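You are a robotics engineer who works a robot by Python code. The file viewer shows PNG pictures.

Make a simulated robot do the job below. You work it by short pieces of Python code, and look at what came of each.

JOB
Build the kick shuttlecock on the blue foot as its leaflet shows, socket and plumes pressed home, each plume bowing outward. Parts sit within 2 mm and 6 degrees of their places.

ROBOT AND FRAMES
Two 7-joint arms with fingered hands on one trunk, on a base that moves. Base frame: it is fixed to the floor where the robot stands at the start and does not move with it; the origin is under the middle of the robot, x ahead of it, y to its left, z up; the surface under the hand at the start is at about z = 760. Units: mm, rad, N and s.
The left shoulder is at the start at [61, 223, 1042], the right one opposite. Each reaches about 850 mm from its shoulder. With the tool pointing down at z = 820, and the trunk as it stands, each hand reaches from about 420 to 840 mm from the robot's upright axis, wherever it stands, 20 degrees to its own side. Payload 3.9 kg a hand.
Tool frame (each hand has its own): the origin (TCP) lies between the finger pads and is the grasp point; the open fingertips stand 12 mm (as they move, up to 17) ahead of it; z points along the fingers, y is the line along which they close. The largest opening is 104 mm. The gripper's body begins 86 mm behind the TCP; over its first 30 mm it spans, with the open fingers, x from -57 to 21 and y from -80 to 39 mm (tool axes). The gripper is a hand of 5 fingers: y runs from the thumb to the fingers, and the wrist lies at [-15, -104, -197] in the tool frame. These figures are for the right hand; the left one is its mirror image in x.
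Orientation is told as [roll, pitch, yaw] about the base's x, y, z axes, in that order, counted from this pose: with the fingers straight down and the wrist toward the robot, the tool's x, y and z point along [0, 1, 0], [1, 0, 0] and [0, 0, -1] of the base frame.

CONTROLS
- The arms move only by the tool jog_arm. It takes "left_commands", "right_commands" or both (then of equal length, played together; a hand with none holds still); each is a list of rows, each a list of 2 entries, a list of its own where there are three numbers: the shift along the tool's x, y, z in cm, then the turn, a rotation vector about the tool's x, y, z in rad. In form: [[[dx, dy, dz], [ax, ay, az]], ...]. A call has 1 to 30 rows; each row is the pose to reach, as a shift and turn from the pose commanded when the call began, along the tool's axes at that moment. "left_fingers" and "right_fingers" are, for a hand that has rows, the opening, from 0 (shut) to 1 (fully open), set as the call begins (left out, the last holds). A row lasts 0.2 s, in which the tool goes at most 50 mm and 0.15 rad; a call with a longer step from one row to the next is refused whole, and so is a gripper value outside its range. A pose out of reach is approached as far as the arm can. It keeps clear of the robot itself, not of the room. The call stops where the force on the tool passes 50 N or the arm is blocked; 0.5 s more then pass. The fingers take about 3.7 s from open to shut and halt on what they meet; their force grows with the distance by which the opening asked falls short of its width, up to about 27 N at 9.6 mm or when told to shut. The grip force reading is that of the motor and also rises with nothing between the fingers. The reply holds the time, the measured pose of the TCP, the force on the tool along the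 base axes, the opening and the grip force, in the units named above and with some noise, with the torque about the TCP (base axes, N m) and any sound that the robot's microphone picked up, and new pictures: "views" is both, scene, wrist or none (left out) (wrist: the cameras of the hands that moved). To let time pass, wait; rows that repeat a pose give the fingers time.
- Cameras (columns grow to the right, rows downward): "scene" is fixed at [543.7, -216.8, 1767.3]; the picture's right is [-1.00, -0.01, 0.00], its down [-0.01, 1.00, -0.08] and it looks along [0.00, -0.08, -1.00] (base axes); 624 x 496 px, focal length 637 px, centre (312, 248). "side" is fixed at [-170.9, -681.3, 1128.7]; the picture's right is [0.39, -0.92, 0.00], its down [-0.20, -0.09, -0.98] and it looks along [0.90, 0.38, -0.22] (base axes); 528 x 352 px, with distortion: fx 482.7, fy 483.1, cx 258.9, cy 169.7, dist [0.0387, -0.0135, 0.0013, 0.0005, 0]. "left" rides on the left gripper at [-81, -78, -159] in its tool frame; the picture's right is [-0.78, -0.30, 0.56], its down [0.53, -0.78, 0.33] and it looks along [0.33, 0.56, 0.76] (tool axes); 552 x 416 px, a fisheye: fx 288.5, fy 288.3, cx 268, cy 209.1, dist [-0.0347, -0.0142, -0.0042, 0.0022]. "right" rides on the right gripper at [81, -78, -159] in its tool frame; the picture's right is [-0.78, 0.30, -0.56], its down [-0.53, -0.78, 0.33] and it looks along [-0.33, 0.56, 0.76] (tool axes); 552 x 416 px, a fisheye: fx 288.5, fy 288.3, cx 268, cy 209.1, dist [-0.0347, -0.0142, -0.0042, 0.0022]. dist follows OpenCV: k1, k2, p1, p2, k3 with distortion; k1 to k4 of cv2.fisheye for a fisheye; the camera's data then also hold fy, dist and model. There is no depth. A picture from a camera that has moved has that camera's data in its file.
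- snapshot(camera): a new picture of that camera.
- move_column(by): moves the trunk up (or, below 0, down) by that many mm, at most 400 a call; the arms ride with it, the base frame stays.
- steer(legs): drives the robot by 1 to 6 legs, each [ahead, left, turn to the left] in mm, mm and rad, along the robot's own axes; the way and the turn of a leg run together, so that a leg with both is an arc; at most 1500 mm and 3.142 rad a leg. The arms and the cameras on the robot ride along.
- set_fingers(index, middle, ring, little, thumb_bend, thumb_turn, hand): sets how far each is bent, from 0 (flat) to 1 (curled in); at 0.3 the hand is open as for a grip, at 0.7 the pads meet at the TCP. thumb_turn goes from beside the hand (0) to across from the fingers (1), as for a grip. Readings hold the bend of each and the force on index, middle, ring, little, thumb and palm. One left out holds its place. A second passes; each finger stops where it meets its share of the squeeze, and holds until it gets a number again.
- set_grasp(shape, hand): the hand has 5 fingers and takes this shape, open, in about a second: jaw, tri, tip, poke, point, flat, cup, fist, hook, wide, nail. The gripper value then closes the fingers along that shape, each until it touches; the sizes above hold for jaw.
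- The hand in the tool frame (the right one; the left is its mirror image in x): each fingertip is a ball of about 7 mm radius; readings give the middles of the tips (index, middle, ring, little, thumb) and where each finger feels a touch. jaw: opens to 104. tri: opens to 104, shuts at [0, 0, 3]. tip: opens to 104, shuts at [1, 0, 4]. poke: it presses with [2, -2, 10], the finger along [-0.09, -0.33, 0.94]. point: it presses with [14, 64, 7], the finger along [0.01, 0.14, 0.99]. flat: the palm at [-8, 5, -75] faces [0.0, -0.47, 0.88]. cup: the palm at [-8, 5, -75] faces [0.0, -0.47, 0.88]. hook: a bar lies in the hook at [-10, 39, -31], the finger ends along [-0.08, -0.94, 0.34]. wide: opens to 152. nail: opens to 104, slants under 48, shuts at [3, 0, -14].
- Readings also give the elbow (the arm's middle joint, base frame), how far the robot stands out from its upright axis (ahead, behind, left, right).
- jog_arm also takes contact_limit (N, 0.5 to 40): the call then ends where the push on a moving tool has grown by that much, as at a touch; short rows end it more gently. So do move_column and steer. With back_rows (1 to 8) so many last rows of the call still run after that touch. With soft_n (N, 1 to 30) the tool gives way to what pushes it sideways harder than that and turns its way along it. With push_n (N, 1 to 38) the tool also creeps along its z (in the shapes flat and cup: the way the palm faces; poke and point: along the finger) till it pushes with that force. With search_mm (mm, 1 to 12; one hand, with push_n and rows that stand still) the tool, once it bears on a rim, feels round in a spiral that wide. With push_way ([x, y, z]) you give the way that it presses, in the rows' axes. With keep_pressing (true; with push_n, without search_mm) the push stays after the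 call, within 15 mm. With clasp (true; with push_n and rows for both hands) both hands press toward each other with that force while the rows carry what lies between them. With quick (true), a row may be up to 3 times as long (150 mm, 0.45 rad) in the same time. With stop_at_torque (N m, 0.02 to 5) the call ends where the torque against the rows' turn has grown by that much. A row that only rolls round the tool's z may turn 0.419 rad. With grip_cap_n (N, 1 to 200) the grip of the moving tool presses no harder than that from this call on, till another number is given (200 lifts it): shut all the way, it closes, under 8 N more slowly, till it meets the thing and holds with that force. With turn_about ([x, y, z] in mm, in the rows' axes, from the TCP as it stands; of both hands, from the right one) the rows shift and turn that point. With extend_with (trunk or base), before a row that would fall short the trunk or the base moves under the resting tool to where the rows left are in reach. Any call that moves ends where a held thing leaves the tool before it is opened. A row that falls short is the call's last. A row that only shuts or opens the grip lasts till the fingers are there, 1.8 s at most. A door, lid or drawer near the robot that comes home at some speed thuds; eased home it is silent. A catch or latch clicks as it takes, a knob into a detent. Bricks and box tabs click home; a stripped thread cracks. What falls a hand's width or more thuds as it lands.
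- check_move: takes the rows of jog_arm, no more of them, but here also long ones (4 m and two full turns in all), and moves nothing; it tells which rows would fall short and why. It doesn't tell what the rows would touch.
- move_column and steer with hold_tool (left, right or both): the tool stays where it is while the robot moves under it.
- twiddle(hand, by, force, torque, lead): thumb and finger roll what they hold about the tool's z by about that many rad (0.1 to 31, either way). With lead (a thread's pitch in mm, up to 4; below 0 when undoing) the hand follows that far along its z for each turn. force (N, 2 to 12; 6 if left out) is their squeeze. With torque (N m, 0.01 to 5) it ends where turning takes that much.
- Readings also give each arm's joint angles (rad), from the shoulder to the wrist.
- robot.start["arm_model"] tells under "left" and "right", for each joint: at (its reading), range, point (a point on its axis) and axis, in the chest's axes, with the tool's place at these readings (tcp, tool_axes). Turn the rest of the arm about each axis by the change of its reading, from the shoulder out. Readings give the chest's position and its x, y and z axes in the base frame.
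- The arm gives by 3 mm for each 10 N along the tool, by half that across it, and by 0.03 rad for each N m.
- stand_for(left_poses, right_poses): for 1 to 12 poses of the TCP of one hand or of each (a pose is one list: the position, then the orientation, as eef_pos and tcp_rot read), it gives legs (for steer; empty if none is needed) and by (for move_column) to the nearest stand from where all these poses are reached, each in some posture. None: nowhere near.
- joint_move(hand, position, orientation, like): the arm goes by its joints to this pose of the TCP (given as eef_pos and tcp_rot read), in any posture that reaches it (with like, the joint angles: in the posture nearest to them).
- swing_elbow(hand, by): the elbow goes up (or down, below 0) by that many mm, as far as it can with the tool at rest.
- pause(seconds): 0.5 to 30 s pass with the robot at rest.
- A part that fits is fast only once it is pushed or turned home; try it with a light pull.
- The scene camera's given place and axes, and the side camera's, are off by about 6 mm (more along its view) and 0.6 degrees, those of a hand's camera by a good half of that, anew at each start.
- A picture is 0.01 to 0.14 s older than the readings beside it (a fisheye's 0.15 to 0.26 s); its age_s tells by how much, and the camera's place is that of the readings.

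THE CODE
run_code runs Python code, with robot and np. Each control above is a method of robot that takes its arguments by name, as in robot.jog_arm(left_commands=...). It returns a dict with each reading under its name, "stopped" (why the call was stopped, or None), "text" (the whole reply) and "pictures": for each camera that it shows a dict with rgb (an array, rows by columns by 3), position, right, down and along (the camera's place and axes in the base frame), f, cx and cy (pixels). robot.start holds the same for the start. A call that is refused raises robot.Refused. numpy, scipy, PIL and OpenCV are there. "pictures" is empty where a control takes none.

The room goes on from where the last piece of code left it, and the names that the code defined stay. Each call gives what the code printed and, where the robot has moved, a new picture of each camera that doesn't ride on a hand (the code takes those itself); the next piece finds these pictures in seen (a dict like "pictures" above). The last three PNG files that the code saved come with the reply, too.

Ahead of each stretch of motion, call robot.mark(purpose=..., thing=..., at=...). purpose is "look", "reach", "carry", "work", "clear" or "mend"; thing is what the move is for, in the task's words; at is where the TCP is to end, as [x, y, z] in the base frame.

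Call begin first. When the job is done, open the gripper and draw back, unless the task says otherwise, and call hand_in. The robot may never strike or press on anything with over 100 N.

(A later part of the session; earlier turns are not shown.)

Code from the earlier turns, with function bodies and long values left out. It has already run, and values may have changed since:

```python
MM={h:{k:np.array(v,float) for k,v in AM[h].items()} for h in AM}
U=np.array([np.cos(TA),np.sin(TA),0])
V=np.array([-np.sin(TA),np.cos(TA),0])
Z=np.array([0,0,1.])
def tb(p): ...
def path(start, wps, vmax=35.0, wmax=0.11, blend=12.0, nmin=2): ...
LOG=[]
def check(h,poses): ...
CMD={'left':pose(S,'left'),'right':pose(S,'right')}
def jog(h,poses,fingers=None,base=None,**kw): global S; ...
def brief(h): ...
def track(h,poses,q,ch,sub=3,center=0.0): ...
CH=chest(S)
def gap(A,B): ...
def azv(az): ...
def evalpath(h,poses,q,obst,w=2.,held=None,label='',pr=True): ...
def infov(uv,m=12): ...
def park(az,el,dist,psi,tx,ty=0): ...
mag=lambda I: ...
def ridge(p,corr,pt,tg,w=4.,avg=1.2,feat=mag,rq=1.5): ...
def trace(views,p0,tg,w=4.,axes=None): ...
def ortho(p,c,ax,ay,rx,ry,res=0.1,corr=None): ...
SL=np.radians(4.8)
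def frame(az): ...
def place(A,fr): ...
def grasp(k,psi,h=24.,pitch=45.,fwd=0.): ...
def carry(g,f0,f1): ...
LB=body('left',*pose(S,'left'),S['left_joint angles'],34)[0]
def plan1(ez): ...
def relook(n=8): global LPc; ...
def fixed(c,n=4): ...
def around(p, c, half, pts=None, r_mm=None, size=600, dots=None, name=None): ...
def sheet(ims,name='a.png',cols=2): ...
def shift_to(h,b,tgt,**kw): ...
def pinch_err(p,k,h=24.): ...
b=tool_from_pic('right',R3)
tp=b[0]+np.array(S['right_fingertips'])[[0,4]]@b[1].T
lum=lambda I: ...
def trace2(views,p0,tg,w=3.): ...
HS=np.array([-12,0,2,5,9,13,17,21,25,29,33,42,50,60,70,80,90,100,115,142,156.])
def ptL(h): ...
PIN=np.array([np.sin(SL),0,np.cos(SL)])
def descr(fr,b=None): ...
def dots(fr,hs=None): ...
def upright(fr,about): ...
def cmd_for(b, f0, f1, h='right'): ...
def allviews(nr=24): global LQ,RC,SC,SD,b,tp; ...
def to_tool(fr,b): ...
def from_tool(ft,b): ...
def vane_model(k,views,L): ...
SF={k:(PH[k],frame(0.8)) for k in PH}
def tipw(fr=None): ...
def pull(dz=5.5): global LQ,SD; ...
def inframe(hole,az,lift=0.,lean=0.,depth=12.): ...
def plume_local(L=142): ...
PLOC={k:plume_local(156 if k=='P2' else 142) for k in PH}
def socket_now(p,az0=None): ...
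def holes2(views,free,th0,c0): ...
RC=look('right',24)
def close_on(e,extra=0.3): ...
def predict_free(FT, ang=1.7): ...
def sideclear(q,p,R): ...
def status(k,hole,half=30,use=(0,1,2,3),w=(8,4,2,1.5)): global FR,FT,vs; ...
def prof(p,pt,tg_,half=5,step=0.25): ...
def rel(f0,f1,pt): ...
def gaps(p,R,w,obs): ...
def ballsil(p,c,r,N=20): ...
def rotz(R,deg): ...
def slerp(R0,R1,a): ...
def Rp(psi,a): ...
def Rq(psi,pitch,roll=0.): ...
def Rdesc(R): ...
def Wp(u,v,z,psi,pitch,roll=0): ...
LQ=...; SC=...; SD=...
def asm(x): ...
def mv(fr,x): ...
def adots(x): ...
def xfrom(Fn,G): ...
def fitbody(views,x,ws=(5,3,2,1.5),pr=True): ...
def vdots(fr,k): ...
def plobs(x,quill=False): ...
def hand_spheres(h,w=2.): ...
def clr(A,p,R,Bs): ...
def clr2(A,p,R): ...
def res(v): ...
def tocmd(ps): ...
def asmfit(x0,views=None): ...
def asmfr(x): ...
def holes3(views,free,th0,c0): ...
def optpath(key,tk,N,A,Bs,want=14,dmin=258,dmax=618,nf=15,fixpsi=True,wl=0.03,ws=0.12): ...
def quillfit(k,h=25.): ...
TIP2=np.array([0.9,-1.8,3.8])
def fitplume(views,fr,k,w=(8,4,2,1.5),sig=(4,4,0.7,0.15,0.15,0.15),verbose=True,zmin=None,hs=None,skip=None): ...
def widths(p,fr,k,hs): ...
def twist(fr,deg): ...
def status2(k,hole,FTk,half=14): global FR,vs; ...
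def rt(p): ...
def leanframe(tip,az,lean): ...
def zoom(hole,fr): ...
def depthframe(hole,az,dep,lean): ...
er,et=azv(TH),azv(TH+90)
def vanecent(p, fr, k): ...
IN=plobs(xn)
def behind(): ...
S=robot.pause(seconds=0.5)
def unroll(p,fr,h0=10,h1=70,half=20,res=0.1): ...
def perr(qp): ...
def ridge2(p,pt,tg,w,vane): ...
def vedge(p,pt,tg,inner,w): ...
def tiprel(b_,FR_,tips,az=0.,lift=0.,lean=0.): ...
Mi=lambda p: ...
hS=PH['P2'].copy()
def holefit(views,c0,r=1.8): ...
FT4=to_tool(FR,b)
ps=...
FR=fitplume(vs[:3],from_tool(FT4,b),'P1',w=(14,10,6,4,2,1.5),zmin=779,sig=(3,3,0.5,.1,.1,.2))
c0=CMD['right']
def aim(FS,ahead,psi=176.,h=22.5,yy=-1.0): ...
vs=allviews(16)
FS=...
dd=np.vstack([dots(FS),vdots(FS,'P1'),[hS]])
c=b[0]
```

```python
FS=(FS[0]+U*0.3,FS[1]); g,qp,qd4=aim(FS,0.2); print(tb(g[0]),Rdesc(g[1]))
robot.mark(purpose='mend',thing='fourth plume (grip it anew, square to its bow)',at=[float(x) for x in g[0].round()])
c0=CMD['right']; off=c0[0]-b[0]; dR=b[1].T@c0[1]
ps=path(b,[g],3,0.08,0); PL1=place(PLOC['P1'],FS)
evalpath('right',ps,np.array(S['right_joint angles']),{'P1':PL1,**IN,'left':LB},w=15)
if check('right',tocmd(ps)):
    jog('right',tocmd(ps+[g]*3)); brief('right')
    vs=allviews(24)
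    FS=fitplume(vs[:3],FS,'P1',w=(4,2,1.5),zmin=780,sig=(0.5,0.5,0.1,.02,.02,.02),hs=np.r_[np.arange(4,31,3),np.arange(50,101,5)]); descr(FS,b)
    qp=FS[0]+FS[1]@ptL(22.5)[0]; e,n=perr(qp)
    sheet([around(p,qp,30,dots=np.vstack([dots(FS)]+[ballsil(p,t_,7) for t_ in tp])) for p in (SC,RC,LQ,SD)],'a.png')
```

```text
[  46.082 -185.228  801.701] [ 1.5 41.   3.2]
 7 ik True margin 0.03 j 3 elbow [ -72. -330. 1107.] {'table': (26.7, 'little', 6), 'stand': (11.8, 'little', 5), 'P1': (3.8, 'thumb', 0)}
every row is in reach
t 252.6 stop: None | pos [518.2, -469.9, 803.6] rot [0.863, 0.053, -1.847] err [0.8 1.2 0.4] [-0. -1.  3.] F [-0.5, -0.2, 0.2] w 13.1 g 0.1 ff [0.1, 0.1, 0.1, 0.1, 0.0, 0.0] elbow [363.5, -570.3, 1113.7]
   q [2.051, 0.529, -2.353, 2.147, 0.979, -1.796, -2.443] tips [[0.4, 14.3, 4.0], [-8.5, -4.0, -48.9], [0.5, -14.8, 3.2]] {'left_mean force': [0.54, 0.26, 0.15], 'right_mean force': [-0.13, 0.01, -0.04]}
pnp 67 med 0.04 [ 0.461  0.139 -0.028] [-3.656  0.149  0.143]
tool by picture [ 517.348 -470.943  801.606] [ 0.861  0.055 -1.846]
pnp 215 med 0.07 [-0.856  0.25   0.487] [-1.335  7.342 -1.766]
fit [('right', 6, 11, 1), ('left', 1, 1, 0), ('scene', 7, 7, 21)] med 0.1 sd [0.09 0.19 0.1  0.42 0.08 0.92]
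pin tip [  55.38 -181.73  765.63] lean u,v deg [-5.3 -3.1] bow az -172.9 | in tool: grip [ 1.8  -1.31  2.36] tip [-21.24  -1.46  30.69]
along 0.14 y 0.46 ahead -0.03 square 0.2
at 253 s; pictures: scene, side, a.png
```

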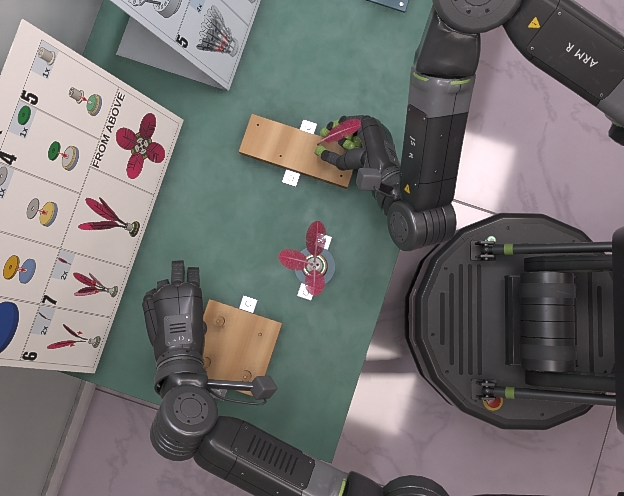

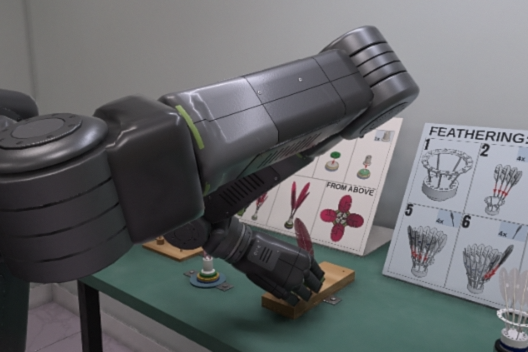

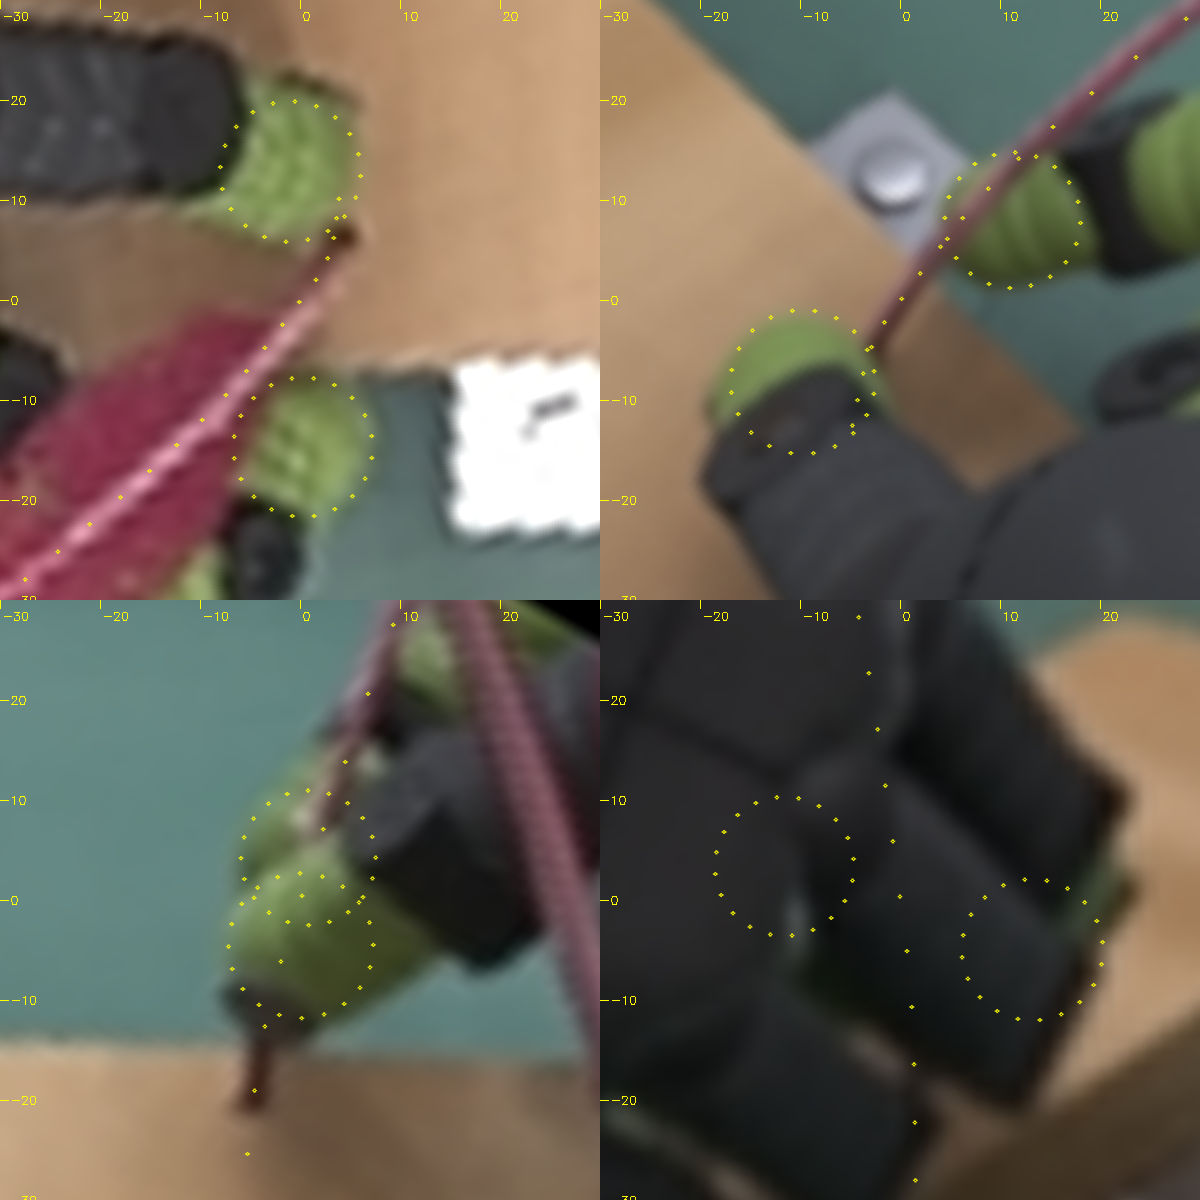

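```python
jog('right',[CMD['right']]*9,fingers=0.0,grip_cap_n=6); brief('right'); behind()
vs=allviews(24); FS2=fitplume(vs[:3],FS,'P1',w=(20,14,10,6,4,2,1.5),zmin=780,sig=(3,3,0.2,.1,.1,.2)); descr(FS2,b); perr(FS2[0]+FS2[1]@ptL(22.5)[0])
o_,t=tiprel(b,FS2,[S['right_fingertips'][i] for i in (0,4)]); print(o_,gaps(*t,(0.2,-1.4),IN))
dd=np.vstack([dots(FS2),vdots(FS2,'P1'),[hS]]); c=b[0]
sheet([around(SC,c+Z*30-U*20,55,dots=dd),around(RC,c+Z*50-U*20,55,dots=dd),around(LQ,hS+Z*25,35,dots=dd),around(SC,qp,20)],'a.png')
```

```text
t 255.2 stop: None | pos [518.1, -470.0, 803.7] rot [0.863, 0.053, -1.847] err [0.7 1.1 0.5] [-0. -1.  3.] F [0.3, -0.7, 0.0] w 0.0 g 5.6 ff [7.0, 0.0, 0.0, 0.1, 6.4, 0.0] elbow [363.5, -570.3, 1113.7]
   q [2.053, 0.531, -2.353, 2.147, 0.979, -1.796, -2.443] tips [[2.3, 4.0, 4.2], [-8.0, -2.8, -58.0], [-1.1, -9.0, 3.1]] {'left_mean force': [-0.07, 0.12, 0.04], 'right_mean force': [-0.32, -0.26, 0.33], 'right_touch': [[0.8, -1.0, 4.5], None, None, None, [0.3, -3.4, 4.3]]}
behind by touch -0.3 n 2.6
pnp 62 med 0.04 [0.653 0.279 0.18 ] [-3.73  -0.388  0.449]
tool by picture [ 517.236 -471.036  801.438] [ 0.862  0.056 -1.845]
pnp 212 med 0.06 [-0.967  0.261  0.514] [-1.41   7.612 -1.801]
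fit [('right', 0, 3, 20), ('left', 2, 1, 0), ('scene', 0, 12, 22)] med 0.09 sd [0.19 0.43 0.2  0.35 0.16 0.36]
pin tip [  55.74 -184.74  765.64] lean u,v deg [-5.6  5.8] bow az -148.8 | in tool: grip [ 2.39 -2.81  2.82] tip [-20.77   1.43  30.73]
along 0.07 y -0.92 ahead 0.69 square 0.2
[array([10.2,  6.1, 22.3]), array([ 6.4, -6.8, 22.8])] {'in1:thumb': -2.2, 'in2:index': 3.0, 'in2:thumb': 5.4, 'in3:thumb': 5.5}
at 255 s; pictures: scene, side, a.png
```

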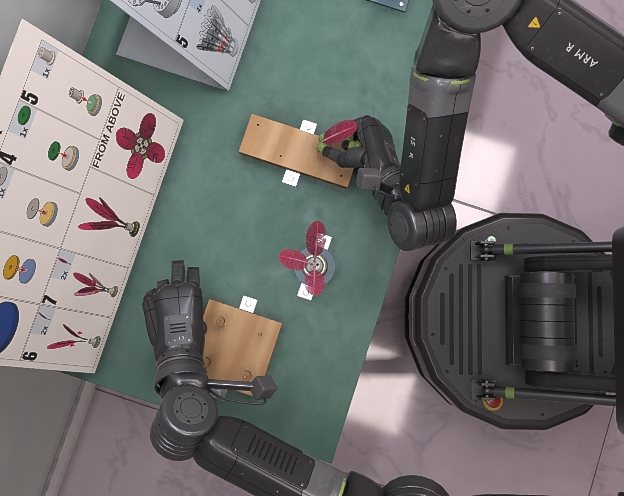

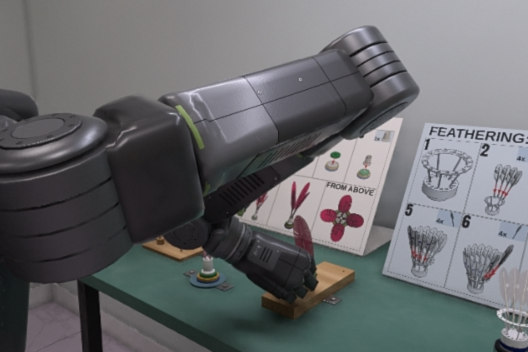

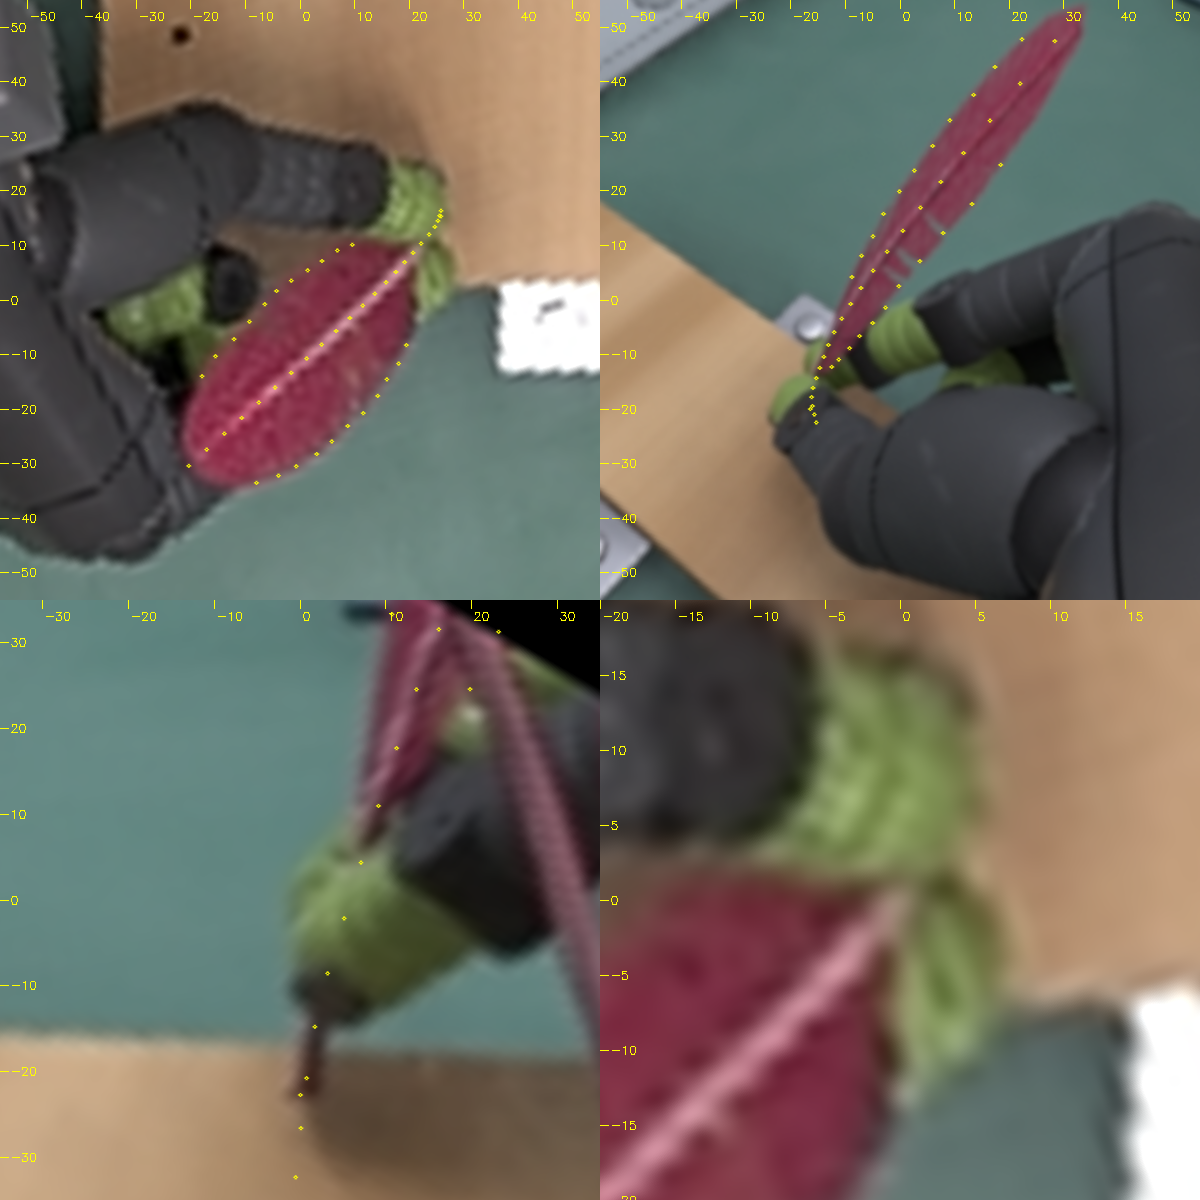

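```python
def gripstate(fr,zmin=780,pic=True):
    global vs
    vs=allviews(24)
    for w_ in ((20,14,10,6,4),(10,6,4,2,1.5)): fr=fitplume(vs[:3],fr,'P1',w=w_,zmin=zmin,sig=(1.5,1.5,0.2,.1,.1,.3),verbose=w_[-1]<2)
    descr(fr,b); o_,t=tiprel(b,fr,[S['right_fingertips'][i] for i in (0,4)]); print('tips seated',o_,'hand',Rdesc(t[1]))
    dd=np.vstack([dots(fr),vdots(fr,'P1')]); c=b[0]
    sheet([around(SC,c+Z*30-U*20,55,dots=dd),around(RC,c+Z*50-U*20,55,dots=dd),around(LQ,c-Z*5,40,dots=dd),around(SC,c,20)],'a.png'); return fr
c0=CMD['right']
jog('right',[(c0[0]+b[1][:,1]*1.5,c0[1])]*6,fingers=0.0,grip_cap_n=3); brief('right'); behind()
FS3=gripstate(FS2)
```

```text
t 256.5 stop: None | pos [517.5, -472.1, 803.4] rot [0.863, 0.053, -1.847] err [0.5 0.4 0.3] [-0. -1.  3.] F [0.8, 0.0, 0.5] w 0.0 g 3.2 ff [4.1, 0.0, 0.0, 0.0, 4.1, 0.1] elbow [362.5, -569.7, 1113.4]
   q [2.054, 0.534, -2.354, 2.15, 0.977, -1.794, -2.445] tips [[2.3, 4.0, 4.2], [-8.8, -3.1, -53.6], [-0.3, -10.5, 3.0]] {'left_mean force': [-0.05, 0.07, -0.05], 'right_mean force': [-0.1, 0.22, 0.19], 'right_touch': [[1.7, -2.1, 4.4], None, None, None, [1.7, -3.7, 3.6]]}
behind by touch -0.8 n 3.4
pnp 55 med 0.08 [ 1.43   0.481 -0.62 ] [-1.786  0.024 -0.969]
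tool by picture [ 516.993 -472.174  801.866] [ 0.861  0.055 -1.845]
pnp 214 med 0.12 [-0.928  0.304  0.454] [-1.371  7.68  -1.968]
fit [('right', 0, 2, 18), ('left', 3, 0, 0), ('scene', 0, 10, 22)] med 0.07 sd [0.33 0.42 0.21 0.35 0.22 0.4 ]
pin tip [  55.66 -184.87  765.76] lean u,v deg [-4.7  3.9] bow az -150.2 | in tool: grip [ 2.48 -2.72  3.19] tip [-21.14   0.4   30.86]
tips seated [array([10.3,  6. , 22.7]), array([ 5.7, -8. , 23.6])] hand [-13.8  45.3   7.2]
at 257 s; pictures: scene, side, a.png
```

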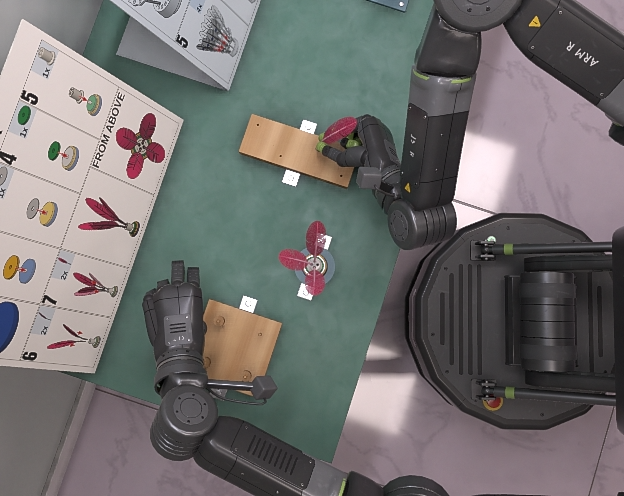

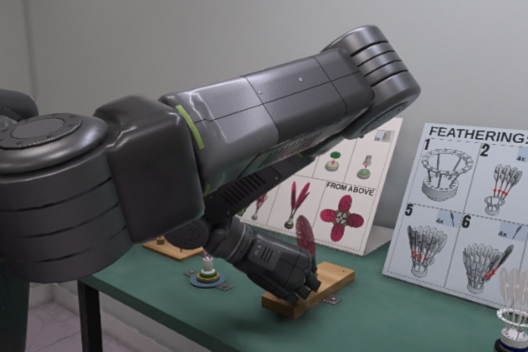

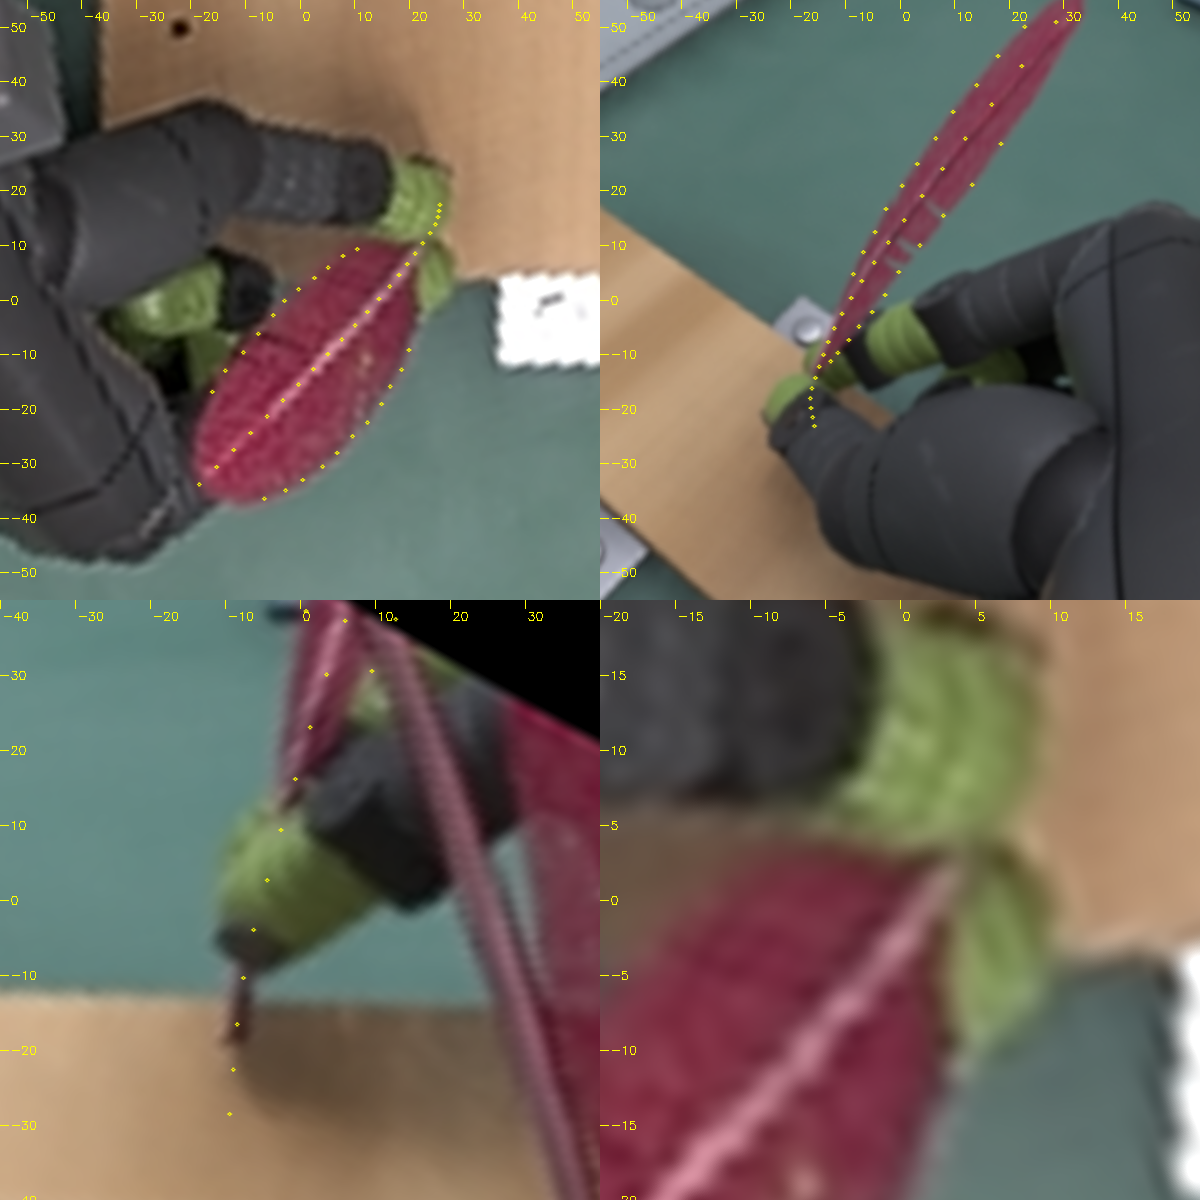

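```python
import inspect
print('TIP2',TIP2,'PIN',PIN,'SL',SL,'HS',HS[:5],'er',er,'et',et,'U',U,'V',V)
fr=gripstate(FS3)
```

```text
TIP2 [ 0.9 -1.8  3.8] PIN [0.084 0.    0.996] SL 0.08377580409572781 HS [-12.   0.   2.   5.   9.] er [ 0.999 -0.047  0.   ] et [0.047 0.999 0.   ] U [ 0.954 -0.299  0.   ] V [0.299 0.954 0.   ]
pnp 55 med 0.09 [ 1.449  0.554 -0.674] [-1.555  0.073 -0.731]
tool by picture [ 516.969 -472.125  801.881] [ 0.862  0.055 -1.845]
pnp 214 med 0.08 [-0.901  0.305  0.454] [-1.34   7.576 -1.954]
fit [('right', 0, 2, 18), ('left', 4, 0, 0), ('scene', 0, 10, 22)] med 0.07 sd [0.32 0.43 0.2  0.36 0.21 0.4 ]
pin tip [  55.75 -184.73  765.79] lean u,v deg [-4.8  3.9] bow az -150.1 | in tool: grip [ 2.54 -2.77  3.25] tip [-21.05   0.3   30.95]
tips seated [array([10.4,  6. , 22.7]), array([ 5.8, -8. , 23.5])] hand [-13.8  45.3   7.1]
at 257 s; pictures: a.png
```

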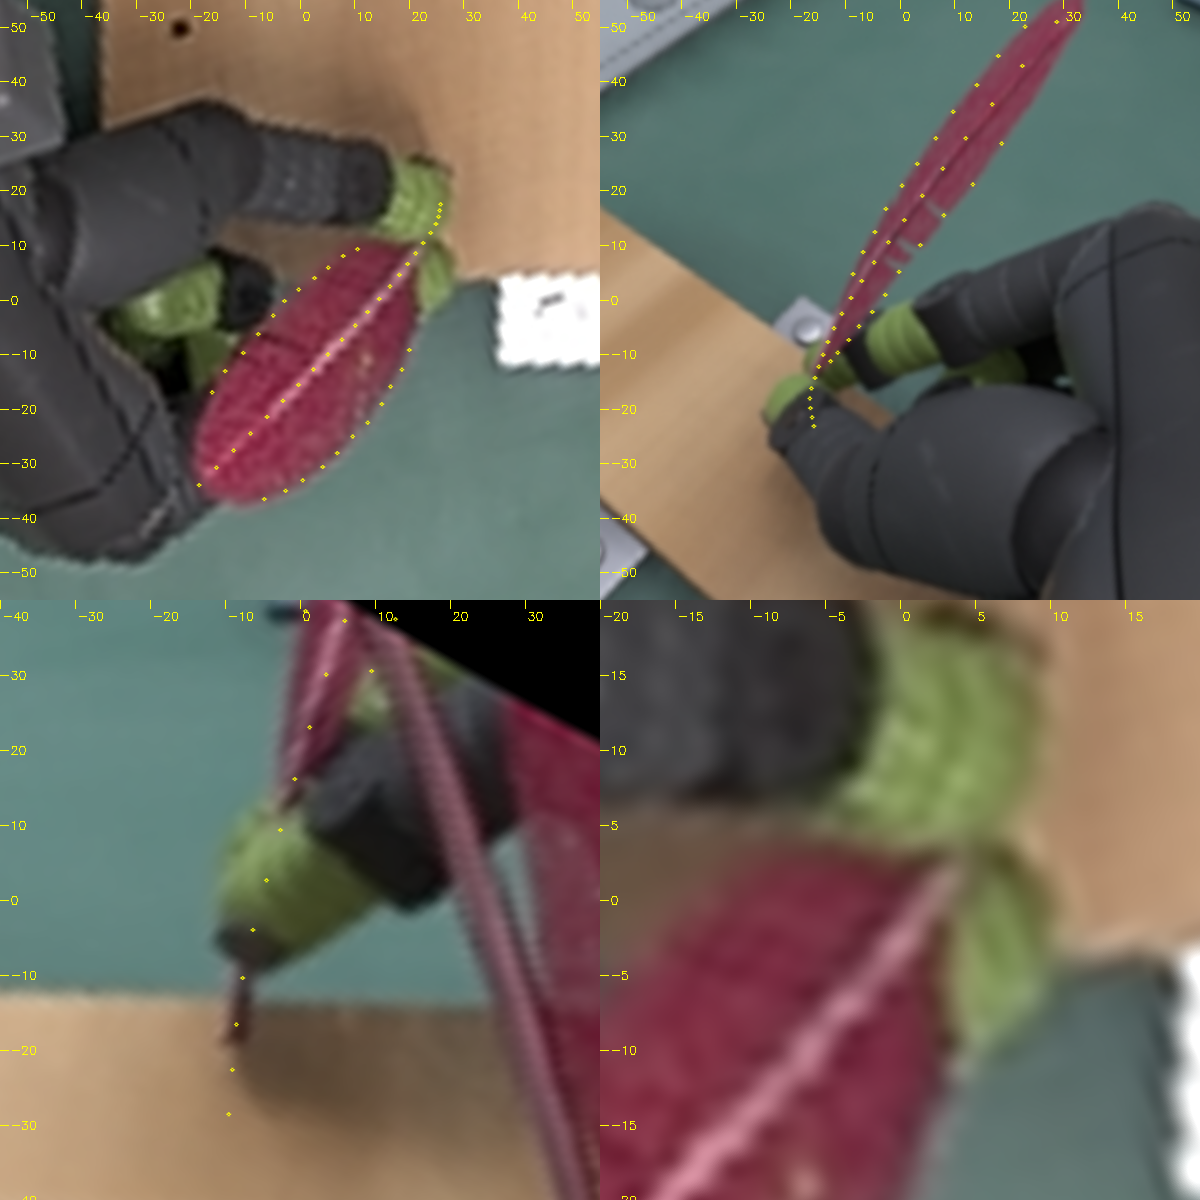

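```python
robot.mark(purpose='mend',thing='fourth plume',at=[float(x) for x in S['right_eef_pos']])
S=robot.set_fingers(thumb_turn=0.99,hand='right'); brief('right'); print(S['right_bend'],S['right_touch'])
FS4=fr
fr=gripstate(FS4)
```

```text
t 257.4 stop: None | pos [517.5, -472.1, 803.3] rot [0.863, 0.053, -1.847] err [0.5 0.4 0.2] [-0. -1.  3.] F [0.5, -0.6, -0.5] w 0.0 g 1.8 ff [2.2, 0.0, 0.1, 0.0, 2.0, 0.0] elbow [362.5, -569.7, 1113.4]
   q [2.054, 0.534, -2.354, 2.15, 0.977, -1.794, -2.445] tips [[2.3, 4.0, 4.2], [-8.0, -4.2, -53.9], [2.2, -11.0, 2.7]] {'left_mean force': [-0.2, -0.2, -0.14], 'right_mean force': [-0.11, -0.46, -0.12], 'right_touch': [[2.1, -1.6, 5.0], None, None, None, [3.1, -4.4, 4.2]]}
[0.68, 0.97, 0.99, 1.0, 0.68, 1.0] [[2.1, -1.6, 5.0], None, None, None, [3.1, -4.4, 4.2]]
pnp 53 med 0.08 [ 1.558  0.523 -0.491] [-1.266 -0.502 -0.675]
tool by picture [ 516.99  -472.327  801.789] [ 0.862  0.055 -1.845]
pnp 214 med 0.12 [-0.908  0.257  0.458] [-1.5    7.5   -1.876]
fit [('right', 0, 11, 2), ('left', 0, 1, 0), ('scene', 0, 8, 22)] med 0.07 sd [0.15 0.42 0.2  0.57 0.18 1.1 ]
pin tip [  54.94 -183.76  765.56] lean u,v deg [-1.7  1.7] bow az -160.1 | in tool: grip [ 3.13 -3.02  3.8 ] tip [-21.78  -0.89  30.41]
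tips seated [array([10.1,  6.5, 22.9]), array([ 6.5, -8. , 25.1])] hand [-3.6 42.3  4.9]
at 257 s; pictures: scene, side, a.png
```

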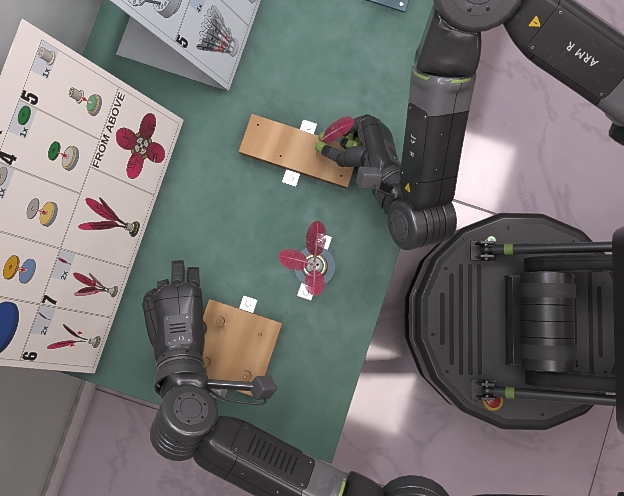

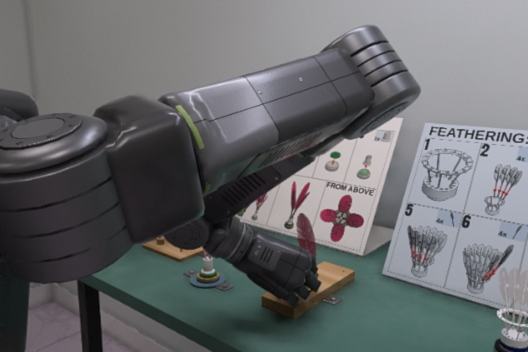

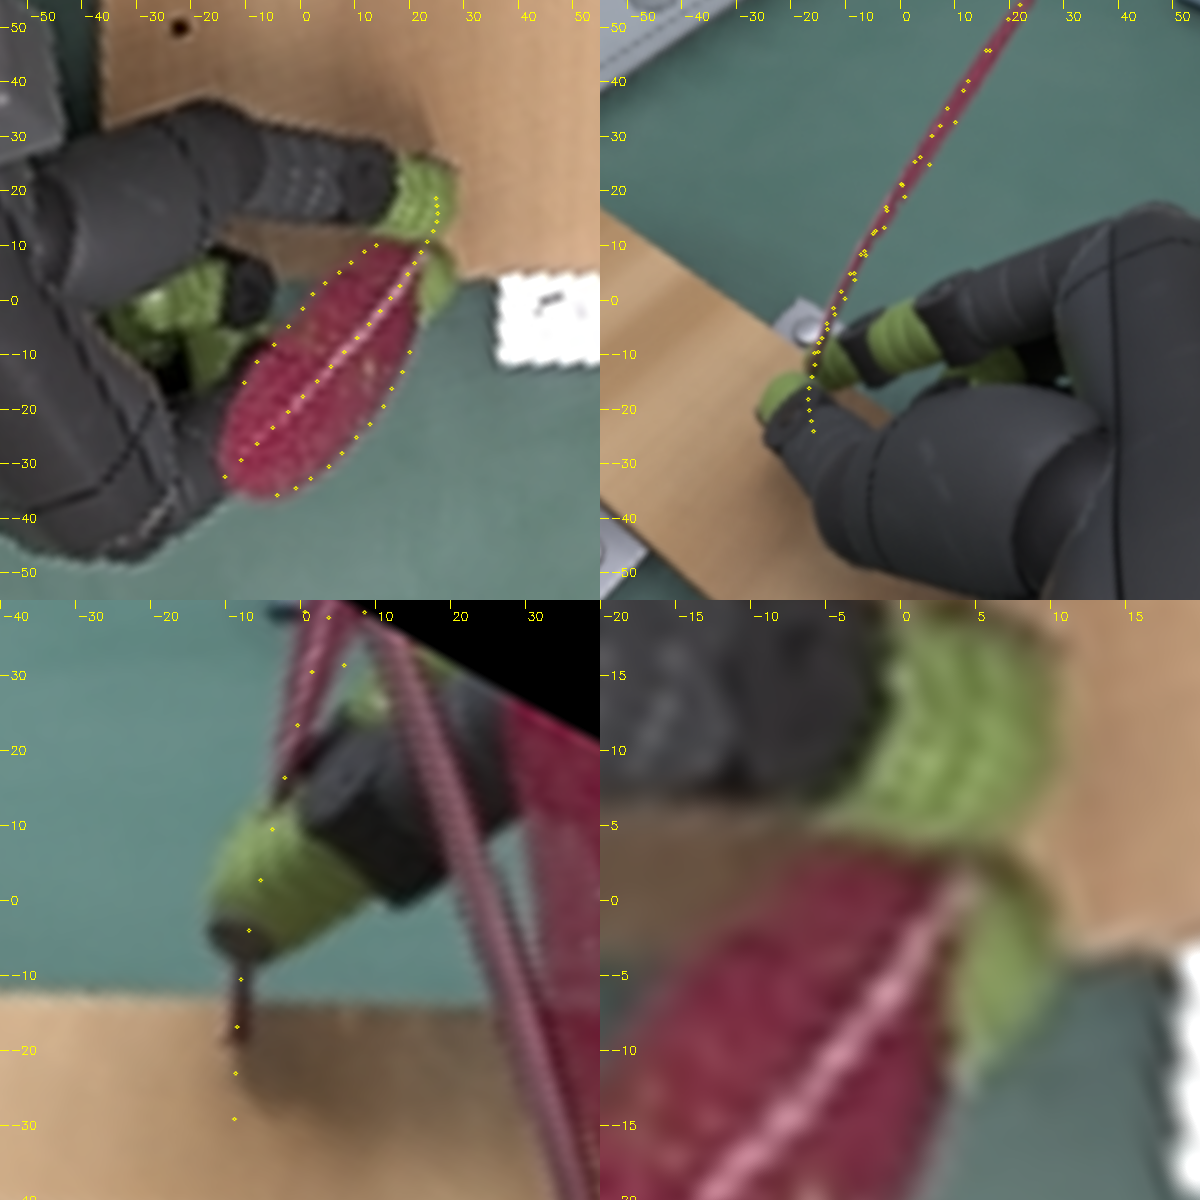

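```python
FS4=fr
last=None
for i,(s,h,c) in enumerate(LOG):
    if h=='right' and s.get('right_shape')=='tip':
        key=(round(s['right_grip_width']/3),round(s['right_finger forces'][0]/1.0))
        if key!=last:
            t=np.array(s['right_fingertips'])
            print(i,s['clock'],'w',s['right_grip_width'],'ff',s['right_finger forces'][0],s['right_finger forces'][4],'I',t[0],'T',t[4],'touch',s.get('right_touch',[None]*5)[0],s.get('right_touch',[None]*5)[4],'tb',tb(np.array(s['right_eef_pos'])).round(0))
        last=key
```

```text
Traceback (most recent call last):
  File "code189", line 3, in <module>
    for i,(s,h,c) in enumerate(LOG):
          ^^^^^^^
ValueError: too many values to unpack (expected 3)
at 257 s; pictures: none, as the robot has not moved
```

```python
last=None
for i,e in enumerate(LOG):
    s=e if isinstance(e,dict) else e[0]
    if s.get('right_shape')=='tip':
        key=(round(s['right_grip_width']/3),round(s['right_finger forces'][0]/1.0))
        if key!=last:
            t=np.array(s['right_fingertips']); tc=s.get('right_touch') or [None]*5
            print(i,s['clock'],'w',s['right_grip_width'],'ff',s['right_finger forces'][0],s['right_finger forces'][4],'I',t[0],'T',t[4],'touch',tc[0],tc[4],'tb',tb(np.array(s['right_eef_pos'])).round(0))
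        last=key
```

```text
38 103.3 w 15.8 ff 0.0 0.0 I [ 0.  15.4  3.8] T [ -0.4 -16.9   2.7] touch None None tb [ 163. -196.  814.]
40 106.0 w 0.0 ff 7.2 6.0 I [1.7 1.2 3.7] T [-1.3 -8.9  2.8] touch [2.5, -2.0, 5.0] [1.4, -5.6, 5.1] tb [ 160. -186.  805.]
41 107.9 w 0.0 ff 3.1 2.7 I [1.8 5.3 5.2] T [ 1.  -8.5  3.1] touch [2.1, -0.2, 6.3] [2.7, -3.8, 5.1] tb [ 163. -189.  810.]
47 122.4 w 0.0 ff 5.3 5.4 I [2.  4.6 4.5] T [ 2.5 -6.7  3.3] touch [3.3, -0.3, 4.6] [2.5, -1.8, 5.2] tb [  6.   8. 826.]
48 123.5 w 0.0 ff 2.5 2.7 I [2.  4.6 4.5] T [ 1.3 -8.   2.8] touch [3.0, 0.2, 4.9] [3.5, -2.3, 5.4] tb [  5.   8. 828.]
49 124.7 w 0.0 ff 2.9 2.9 I [2.  4.6 4.5] T [ 1.3 -8.   2.8] touch [2.9, 0.2, 4.6] [2.5, -1.9, 4.4] tb [  5.   8. 825.]
50 126.7 w 16.8 ff 0.0 0.1 I [ 1.7 14.7  3.9] T [  0.8 -15.7   3.1] touch None None tb [  7.   9. 827.]
53 135.3 w 0.0 ff 7.9 5.9 I [1.9 3.2 4.4] T [ 0.1 -9.3  2.7] touch [1.1, -1.1, 2.4] [-0.3, -4.1, 1.0] tb [ 114. -149.  806.]
54 141.4 w 0.0 ff 5.5 4.6 I [1.9 3.2 4.4] T [ 0.1 -9.3  2.7] touch [0.9, -0.8, 1.4] [0.3, -3.5, 1.0] tb [  0. -26. 859.]
57 146.4 w 0.0 ff 4.2 3.5 I [1.9 3.2 4.4] T [ 0.1 -9.3  2.7] touch [0.6, -0.5, -0.3] [-0.6, -3.9, 1.4] tb [  2. -10. 829.]
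58 148.3 w 0.0 ff 7.0 6.1 I [2.4 1.2 3.7] T [ 1.7 -8.8  3.3] touch [0.7, -0.9, -1.3] [0.3, -2.8, 1.7] tb [  2. -11. 826.]
59 149.4 w 0.0 ff 4.0 3.3 I [2.  2.7 4.1] T [-0.2 -9.2  3.3] touch [1.1, -0.9, -1.3] [-1.0, -4.1, -1.2] tb [  3. -10. 832.]
64 163.8 w 29.3 ff 0.0 0.1 I [ 0.1 21.9  3.8] T [ -0.8 -22.5   2.8] touch None None tb [-49. -32. 807.]
66 167.4 w 12.2 ff 5.9 6.0 I [ 0.4 12.8  3.8] T [  0.4 -13.4   3.1] touch [0.2, 8.3, 3.5] [-0.2, -8.6, 2.2] tb [-54. -20. 797.]
67 169.9 w 9.2 ff 5.4 5.4 I [ 0.  13.1  5.4] T [  0.5 -12.8   1.9] touch [0.4, 8.5, 4.5] [0.0, -7.6, 2.5] tb [  0.  -1. 802.]
69 174.1 w 24.1 ff 0.1 0.0 I [ 0.4 19.8  4.3] T [  0.2 -20.8   3.9] touch None None tb [  0.   1. 794.]
72 183.3 w 13.6 ff 0.0 0.0 I [ 0.3 14.7  3.2] T [ -0.4 -15.3   3.1] touch None None tb [  65. -182.  807.]
73 185.1 w 0.0 ff 3.7 3.6 I [0.6 5.5 5.6] T [ 0.3 -6.9  3.5] touch [2.6, 2.1, 4.7] [2.7, -2.3, 4.2] tb [  65. -183.  808.]
80 201.9 w 0.0 ff 0.1 0.1 I [2.2 4.9 3.6] T [-0.2 -5.5  3.1] touch None None tb [ 16.   3. 826.]
81 212.3 w 13.3 ff 0.0 0.0 I [ 1.3 15.2  3.4] T [  0.7 -14.7   2.9] touch None None tb [ 16.   2. 828.]
82 214.9 w 0.0 ff 0.0 0.0 I [2.4 3.  3.9] T [-0.8 -4.5  3.4] touch None None tb [ 14.   2. 829.]
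84 220.6 w 16.5 ff 0.0 0.0 I [ 0.3 17.3  4.2] T [  0.4 -15.    2.8] touch None None tb [  31. -148.  807.]
86 224.0 w 0.0 ff 0.0 0.0 I [2.5 3.6 3.9] T [ 0.7 -5.   3.3] touch None None tb [  16. -148.  806.]
87 227.3 w 13.9 ff 0.0 0.0 I [-0.1 15.8  3.7] T [  0.5 -15.2   3.5] touch None None tb [  16. -147.  806.]
89 231.6 w 0.4 ff 5.2 5.0 I [1.9 5.1 3.8] T [ 0.6 -8.5  2.6] touch [1.0, -0.4, 3.0] [1.5, -3.1, 3.4] tb [  14. -145.  804.]
93 246.5 w 0.0 ff 5.7 5.6 I [1.9 5.1 3.8] T [ 1.1 -7.7  2.6] touch [1.8, 0.1, 4.9] [2.4, -3.0, 3.2] tb [  47. -186.  815.]
96 250.4 w 12.3 ff 0.1 0.0 I [ 0.4 14.3  4. ] T [  0.5 -14.8   3.2] touch None None tb [  47. -187.  802.]
98 255.2 w 0.0 ff 7.0 6.4 I [2.3 4.  4.2] T [-1.1 -9.   3.1] touch [0.8, -1.0, 4.5] [0.3, -3.4, 4.3] tb [  46. -184.  804.]
99 256.5 w 0.0 ff 4.1 4.1 I [2.3 4.  4.2] T [ -0.3 -10.5   3. ] touch [1.7, -2.1, 4.4] [1.7, -3.7, 3.6] tb [  47. -187.  803.]
at 257 s; pictures: none, as the robot has not moved
```

```python
print(tb(hS))
for az in (190,195,200):
    Fe=depthframe(hS,az,12,5.0); Fe=(Fe[0],Fe[1]); 
    for psi in (180,176,184):
        g,qp,qd=aim(Fe,0.5,psi,23)
        c0=CMD['right']; off=c0[0]-b[0]; dR=b[1].T@c0[1]
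        ps=path(b,[g],vmax=5,wmax=0.08)
        tr=track('right',tocmd(ps),S['right_joint angles'],CH,center=0.01)
        print(az,psi,Rdesc(g[1]),tb(g[0]).round(1),np.round(tr[-1][0],2),tr[-1][1])
print(MM['right']['range'])
print(Rdesc(b[1]),tb(b[0]))
```

```text
[  55.  -183.   777.5]
190 180 [ 9.2 40.8  0. ] [  45.9 -185.6  802.1] [ 2.07  0.55 -2.41  2.19  0.87 -1.77 -2.52] True
190 176 [ 3.9 40.8  1.6] [  45.8 -185.2  802.1] [ 2.06  0.53 -2.37  2.15  0.95 -1.79 -2.48] True
190 184 [14.5 40.8 -1.6] [  46.1 -185.9  802.2] [ 2.09  0.57 -2.46  2.23  0.77 -1.75 -2.57] True
195 180 [14.2 40.8  0. ] [  46.2 -186.3  802.1] [ 2.09  0.59 -2.45  2.24  0.77 -1.73 -2.57] True
195 176 [ 8.9 40.8  1.6] [  46.  -186.   802.1] [ 2.07  0.57 -2.4   2.2   0.86 -1.75 -2.52] True
195 184 [19.5 40.8 -1.6] [  46.4 -186.6  802.2] [ 2.1   0.62 -2.49  2.27  0.67 -1.71 -2.63] True
200 180 [19.2 40.8  0. ] [  46.5 -187.1  802.1] [ 2.11  0.64 -2.48  2.28  0.67 -1.69 -2.63] True
200 176 [13.9 40.8  1.6] [  46.3 -186.8  802.1] [ 2.09  0.61 -2.44  2.24  0.77 -1.72 -2.57] True
200 184 [24.5 40.8 -1.6] [  46.7 -187.4  802.2] [ 2.12  0.67 -2.52  2.31  0.56 -1.66 -2.69] True
[[-1.152  2.967]
 [-0.401  2.566]
 [-2.566  2.566]
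 [ 0.035  2.513]
 [-2.862  2.862]
 [-2.007  2.007]
 [-3.002  3.002]]
[ 1.7 40.6  3.1] [  46.111 -186.891  801.789]
at 257 s; pictures: none, as the robot has not moved
```

```python
Fe=depthframe(hS,199,12,4.7); g,qp4,qd4=aim(Fe,0.9,180,23)
robot.mark(purpose='mend',thing='fourth plume',at=[float(x) for x in g[0]])
c0=CMD['right']; off=c0[0]-b[0]; dR=b[1].T@c0[1]
ps=[b]*3+path(b,[g],vmax=5,wmax=0.07)+[g]*3
jog('right',tocmd(ps),fingers=0.12); brief('right')
vs=allviews(24); fr=Fe
for w_ in ((20,14,10,6,4),(10,6,4,2,1.5)): fr=fitplume(vs[:3],fr,'P1',w=w_,zmin=780,sig=(1.5,1.5,0.2,.1,.1,.3),verbose=w_[-1]<2)
descr(fr,b); FS5=fr
dd=np.vstack([dots(fr),vdots(fr,'P1')]); c=b[0]
sheet([around(SC,c+Z*30-U*20,55,dots=dd),around(RC,c+Z*50-U*20,55,dots=dd),around(LQ,c-Z*5,40,dots=dd),around(SC,c,20,dots=np.vstack([tp,dots(fr)]))],'a.png')
```

```text
t 261.0 stop: None | pos [516.4, -471.6, 803.0] rot [0.854, -0.001, -1.556] err [-0.6  1.1 -0.4] [ 0. -0.  6.] F [-0.2, -0.9, -0.8] w 11.0 g 0.1 ff [0.0, 0.1, 0.0, 0.1, 0.1, 0.1] elbow [344.8, -590.4, 1129.6]
   q [2.129, 0.6, -2.506, 2.283, 0.705, -1.682, -2.585] tips [[1.2, 13.3, 4.2], [-8.9, -3.1, -47.3], [1.0, -13.3, 3.9]] {'left_mean force': [-0.2, 0.5, 0.03], 'right_mean force': [0.09, 0.2, -0.14]}
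pnp 83 med 0.06 [ 1.126  0.141 -0.198] [-5.268  0.512 -1.619]
tool by picture [ 516.532 -472.15   801.85 ] [ 0.852  0.005 -1.555]
pnp 216 med 0.07 [-0.904  0.328  0.412] [-1.364  7.356 -1.776]
fit [('right', 0, 9, 3), ('left', 1, 2, 0), ('scene', 4, 10, 22)] med 0.09 sd [0.2  0.28 0.2  0.5  0.15 1.22]
pin tip [  55.46 -183.2   765.59] lean u,v deg [-5.9  2.4] bow az -161.4 | in tool: grip [ 2.58 -2.97  3.52] tip [-20.39  -0.18  31.76]
at 261 s; pictures: scene, side, a.png
```

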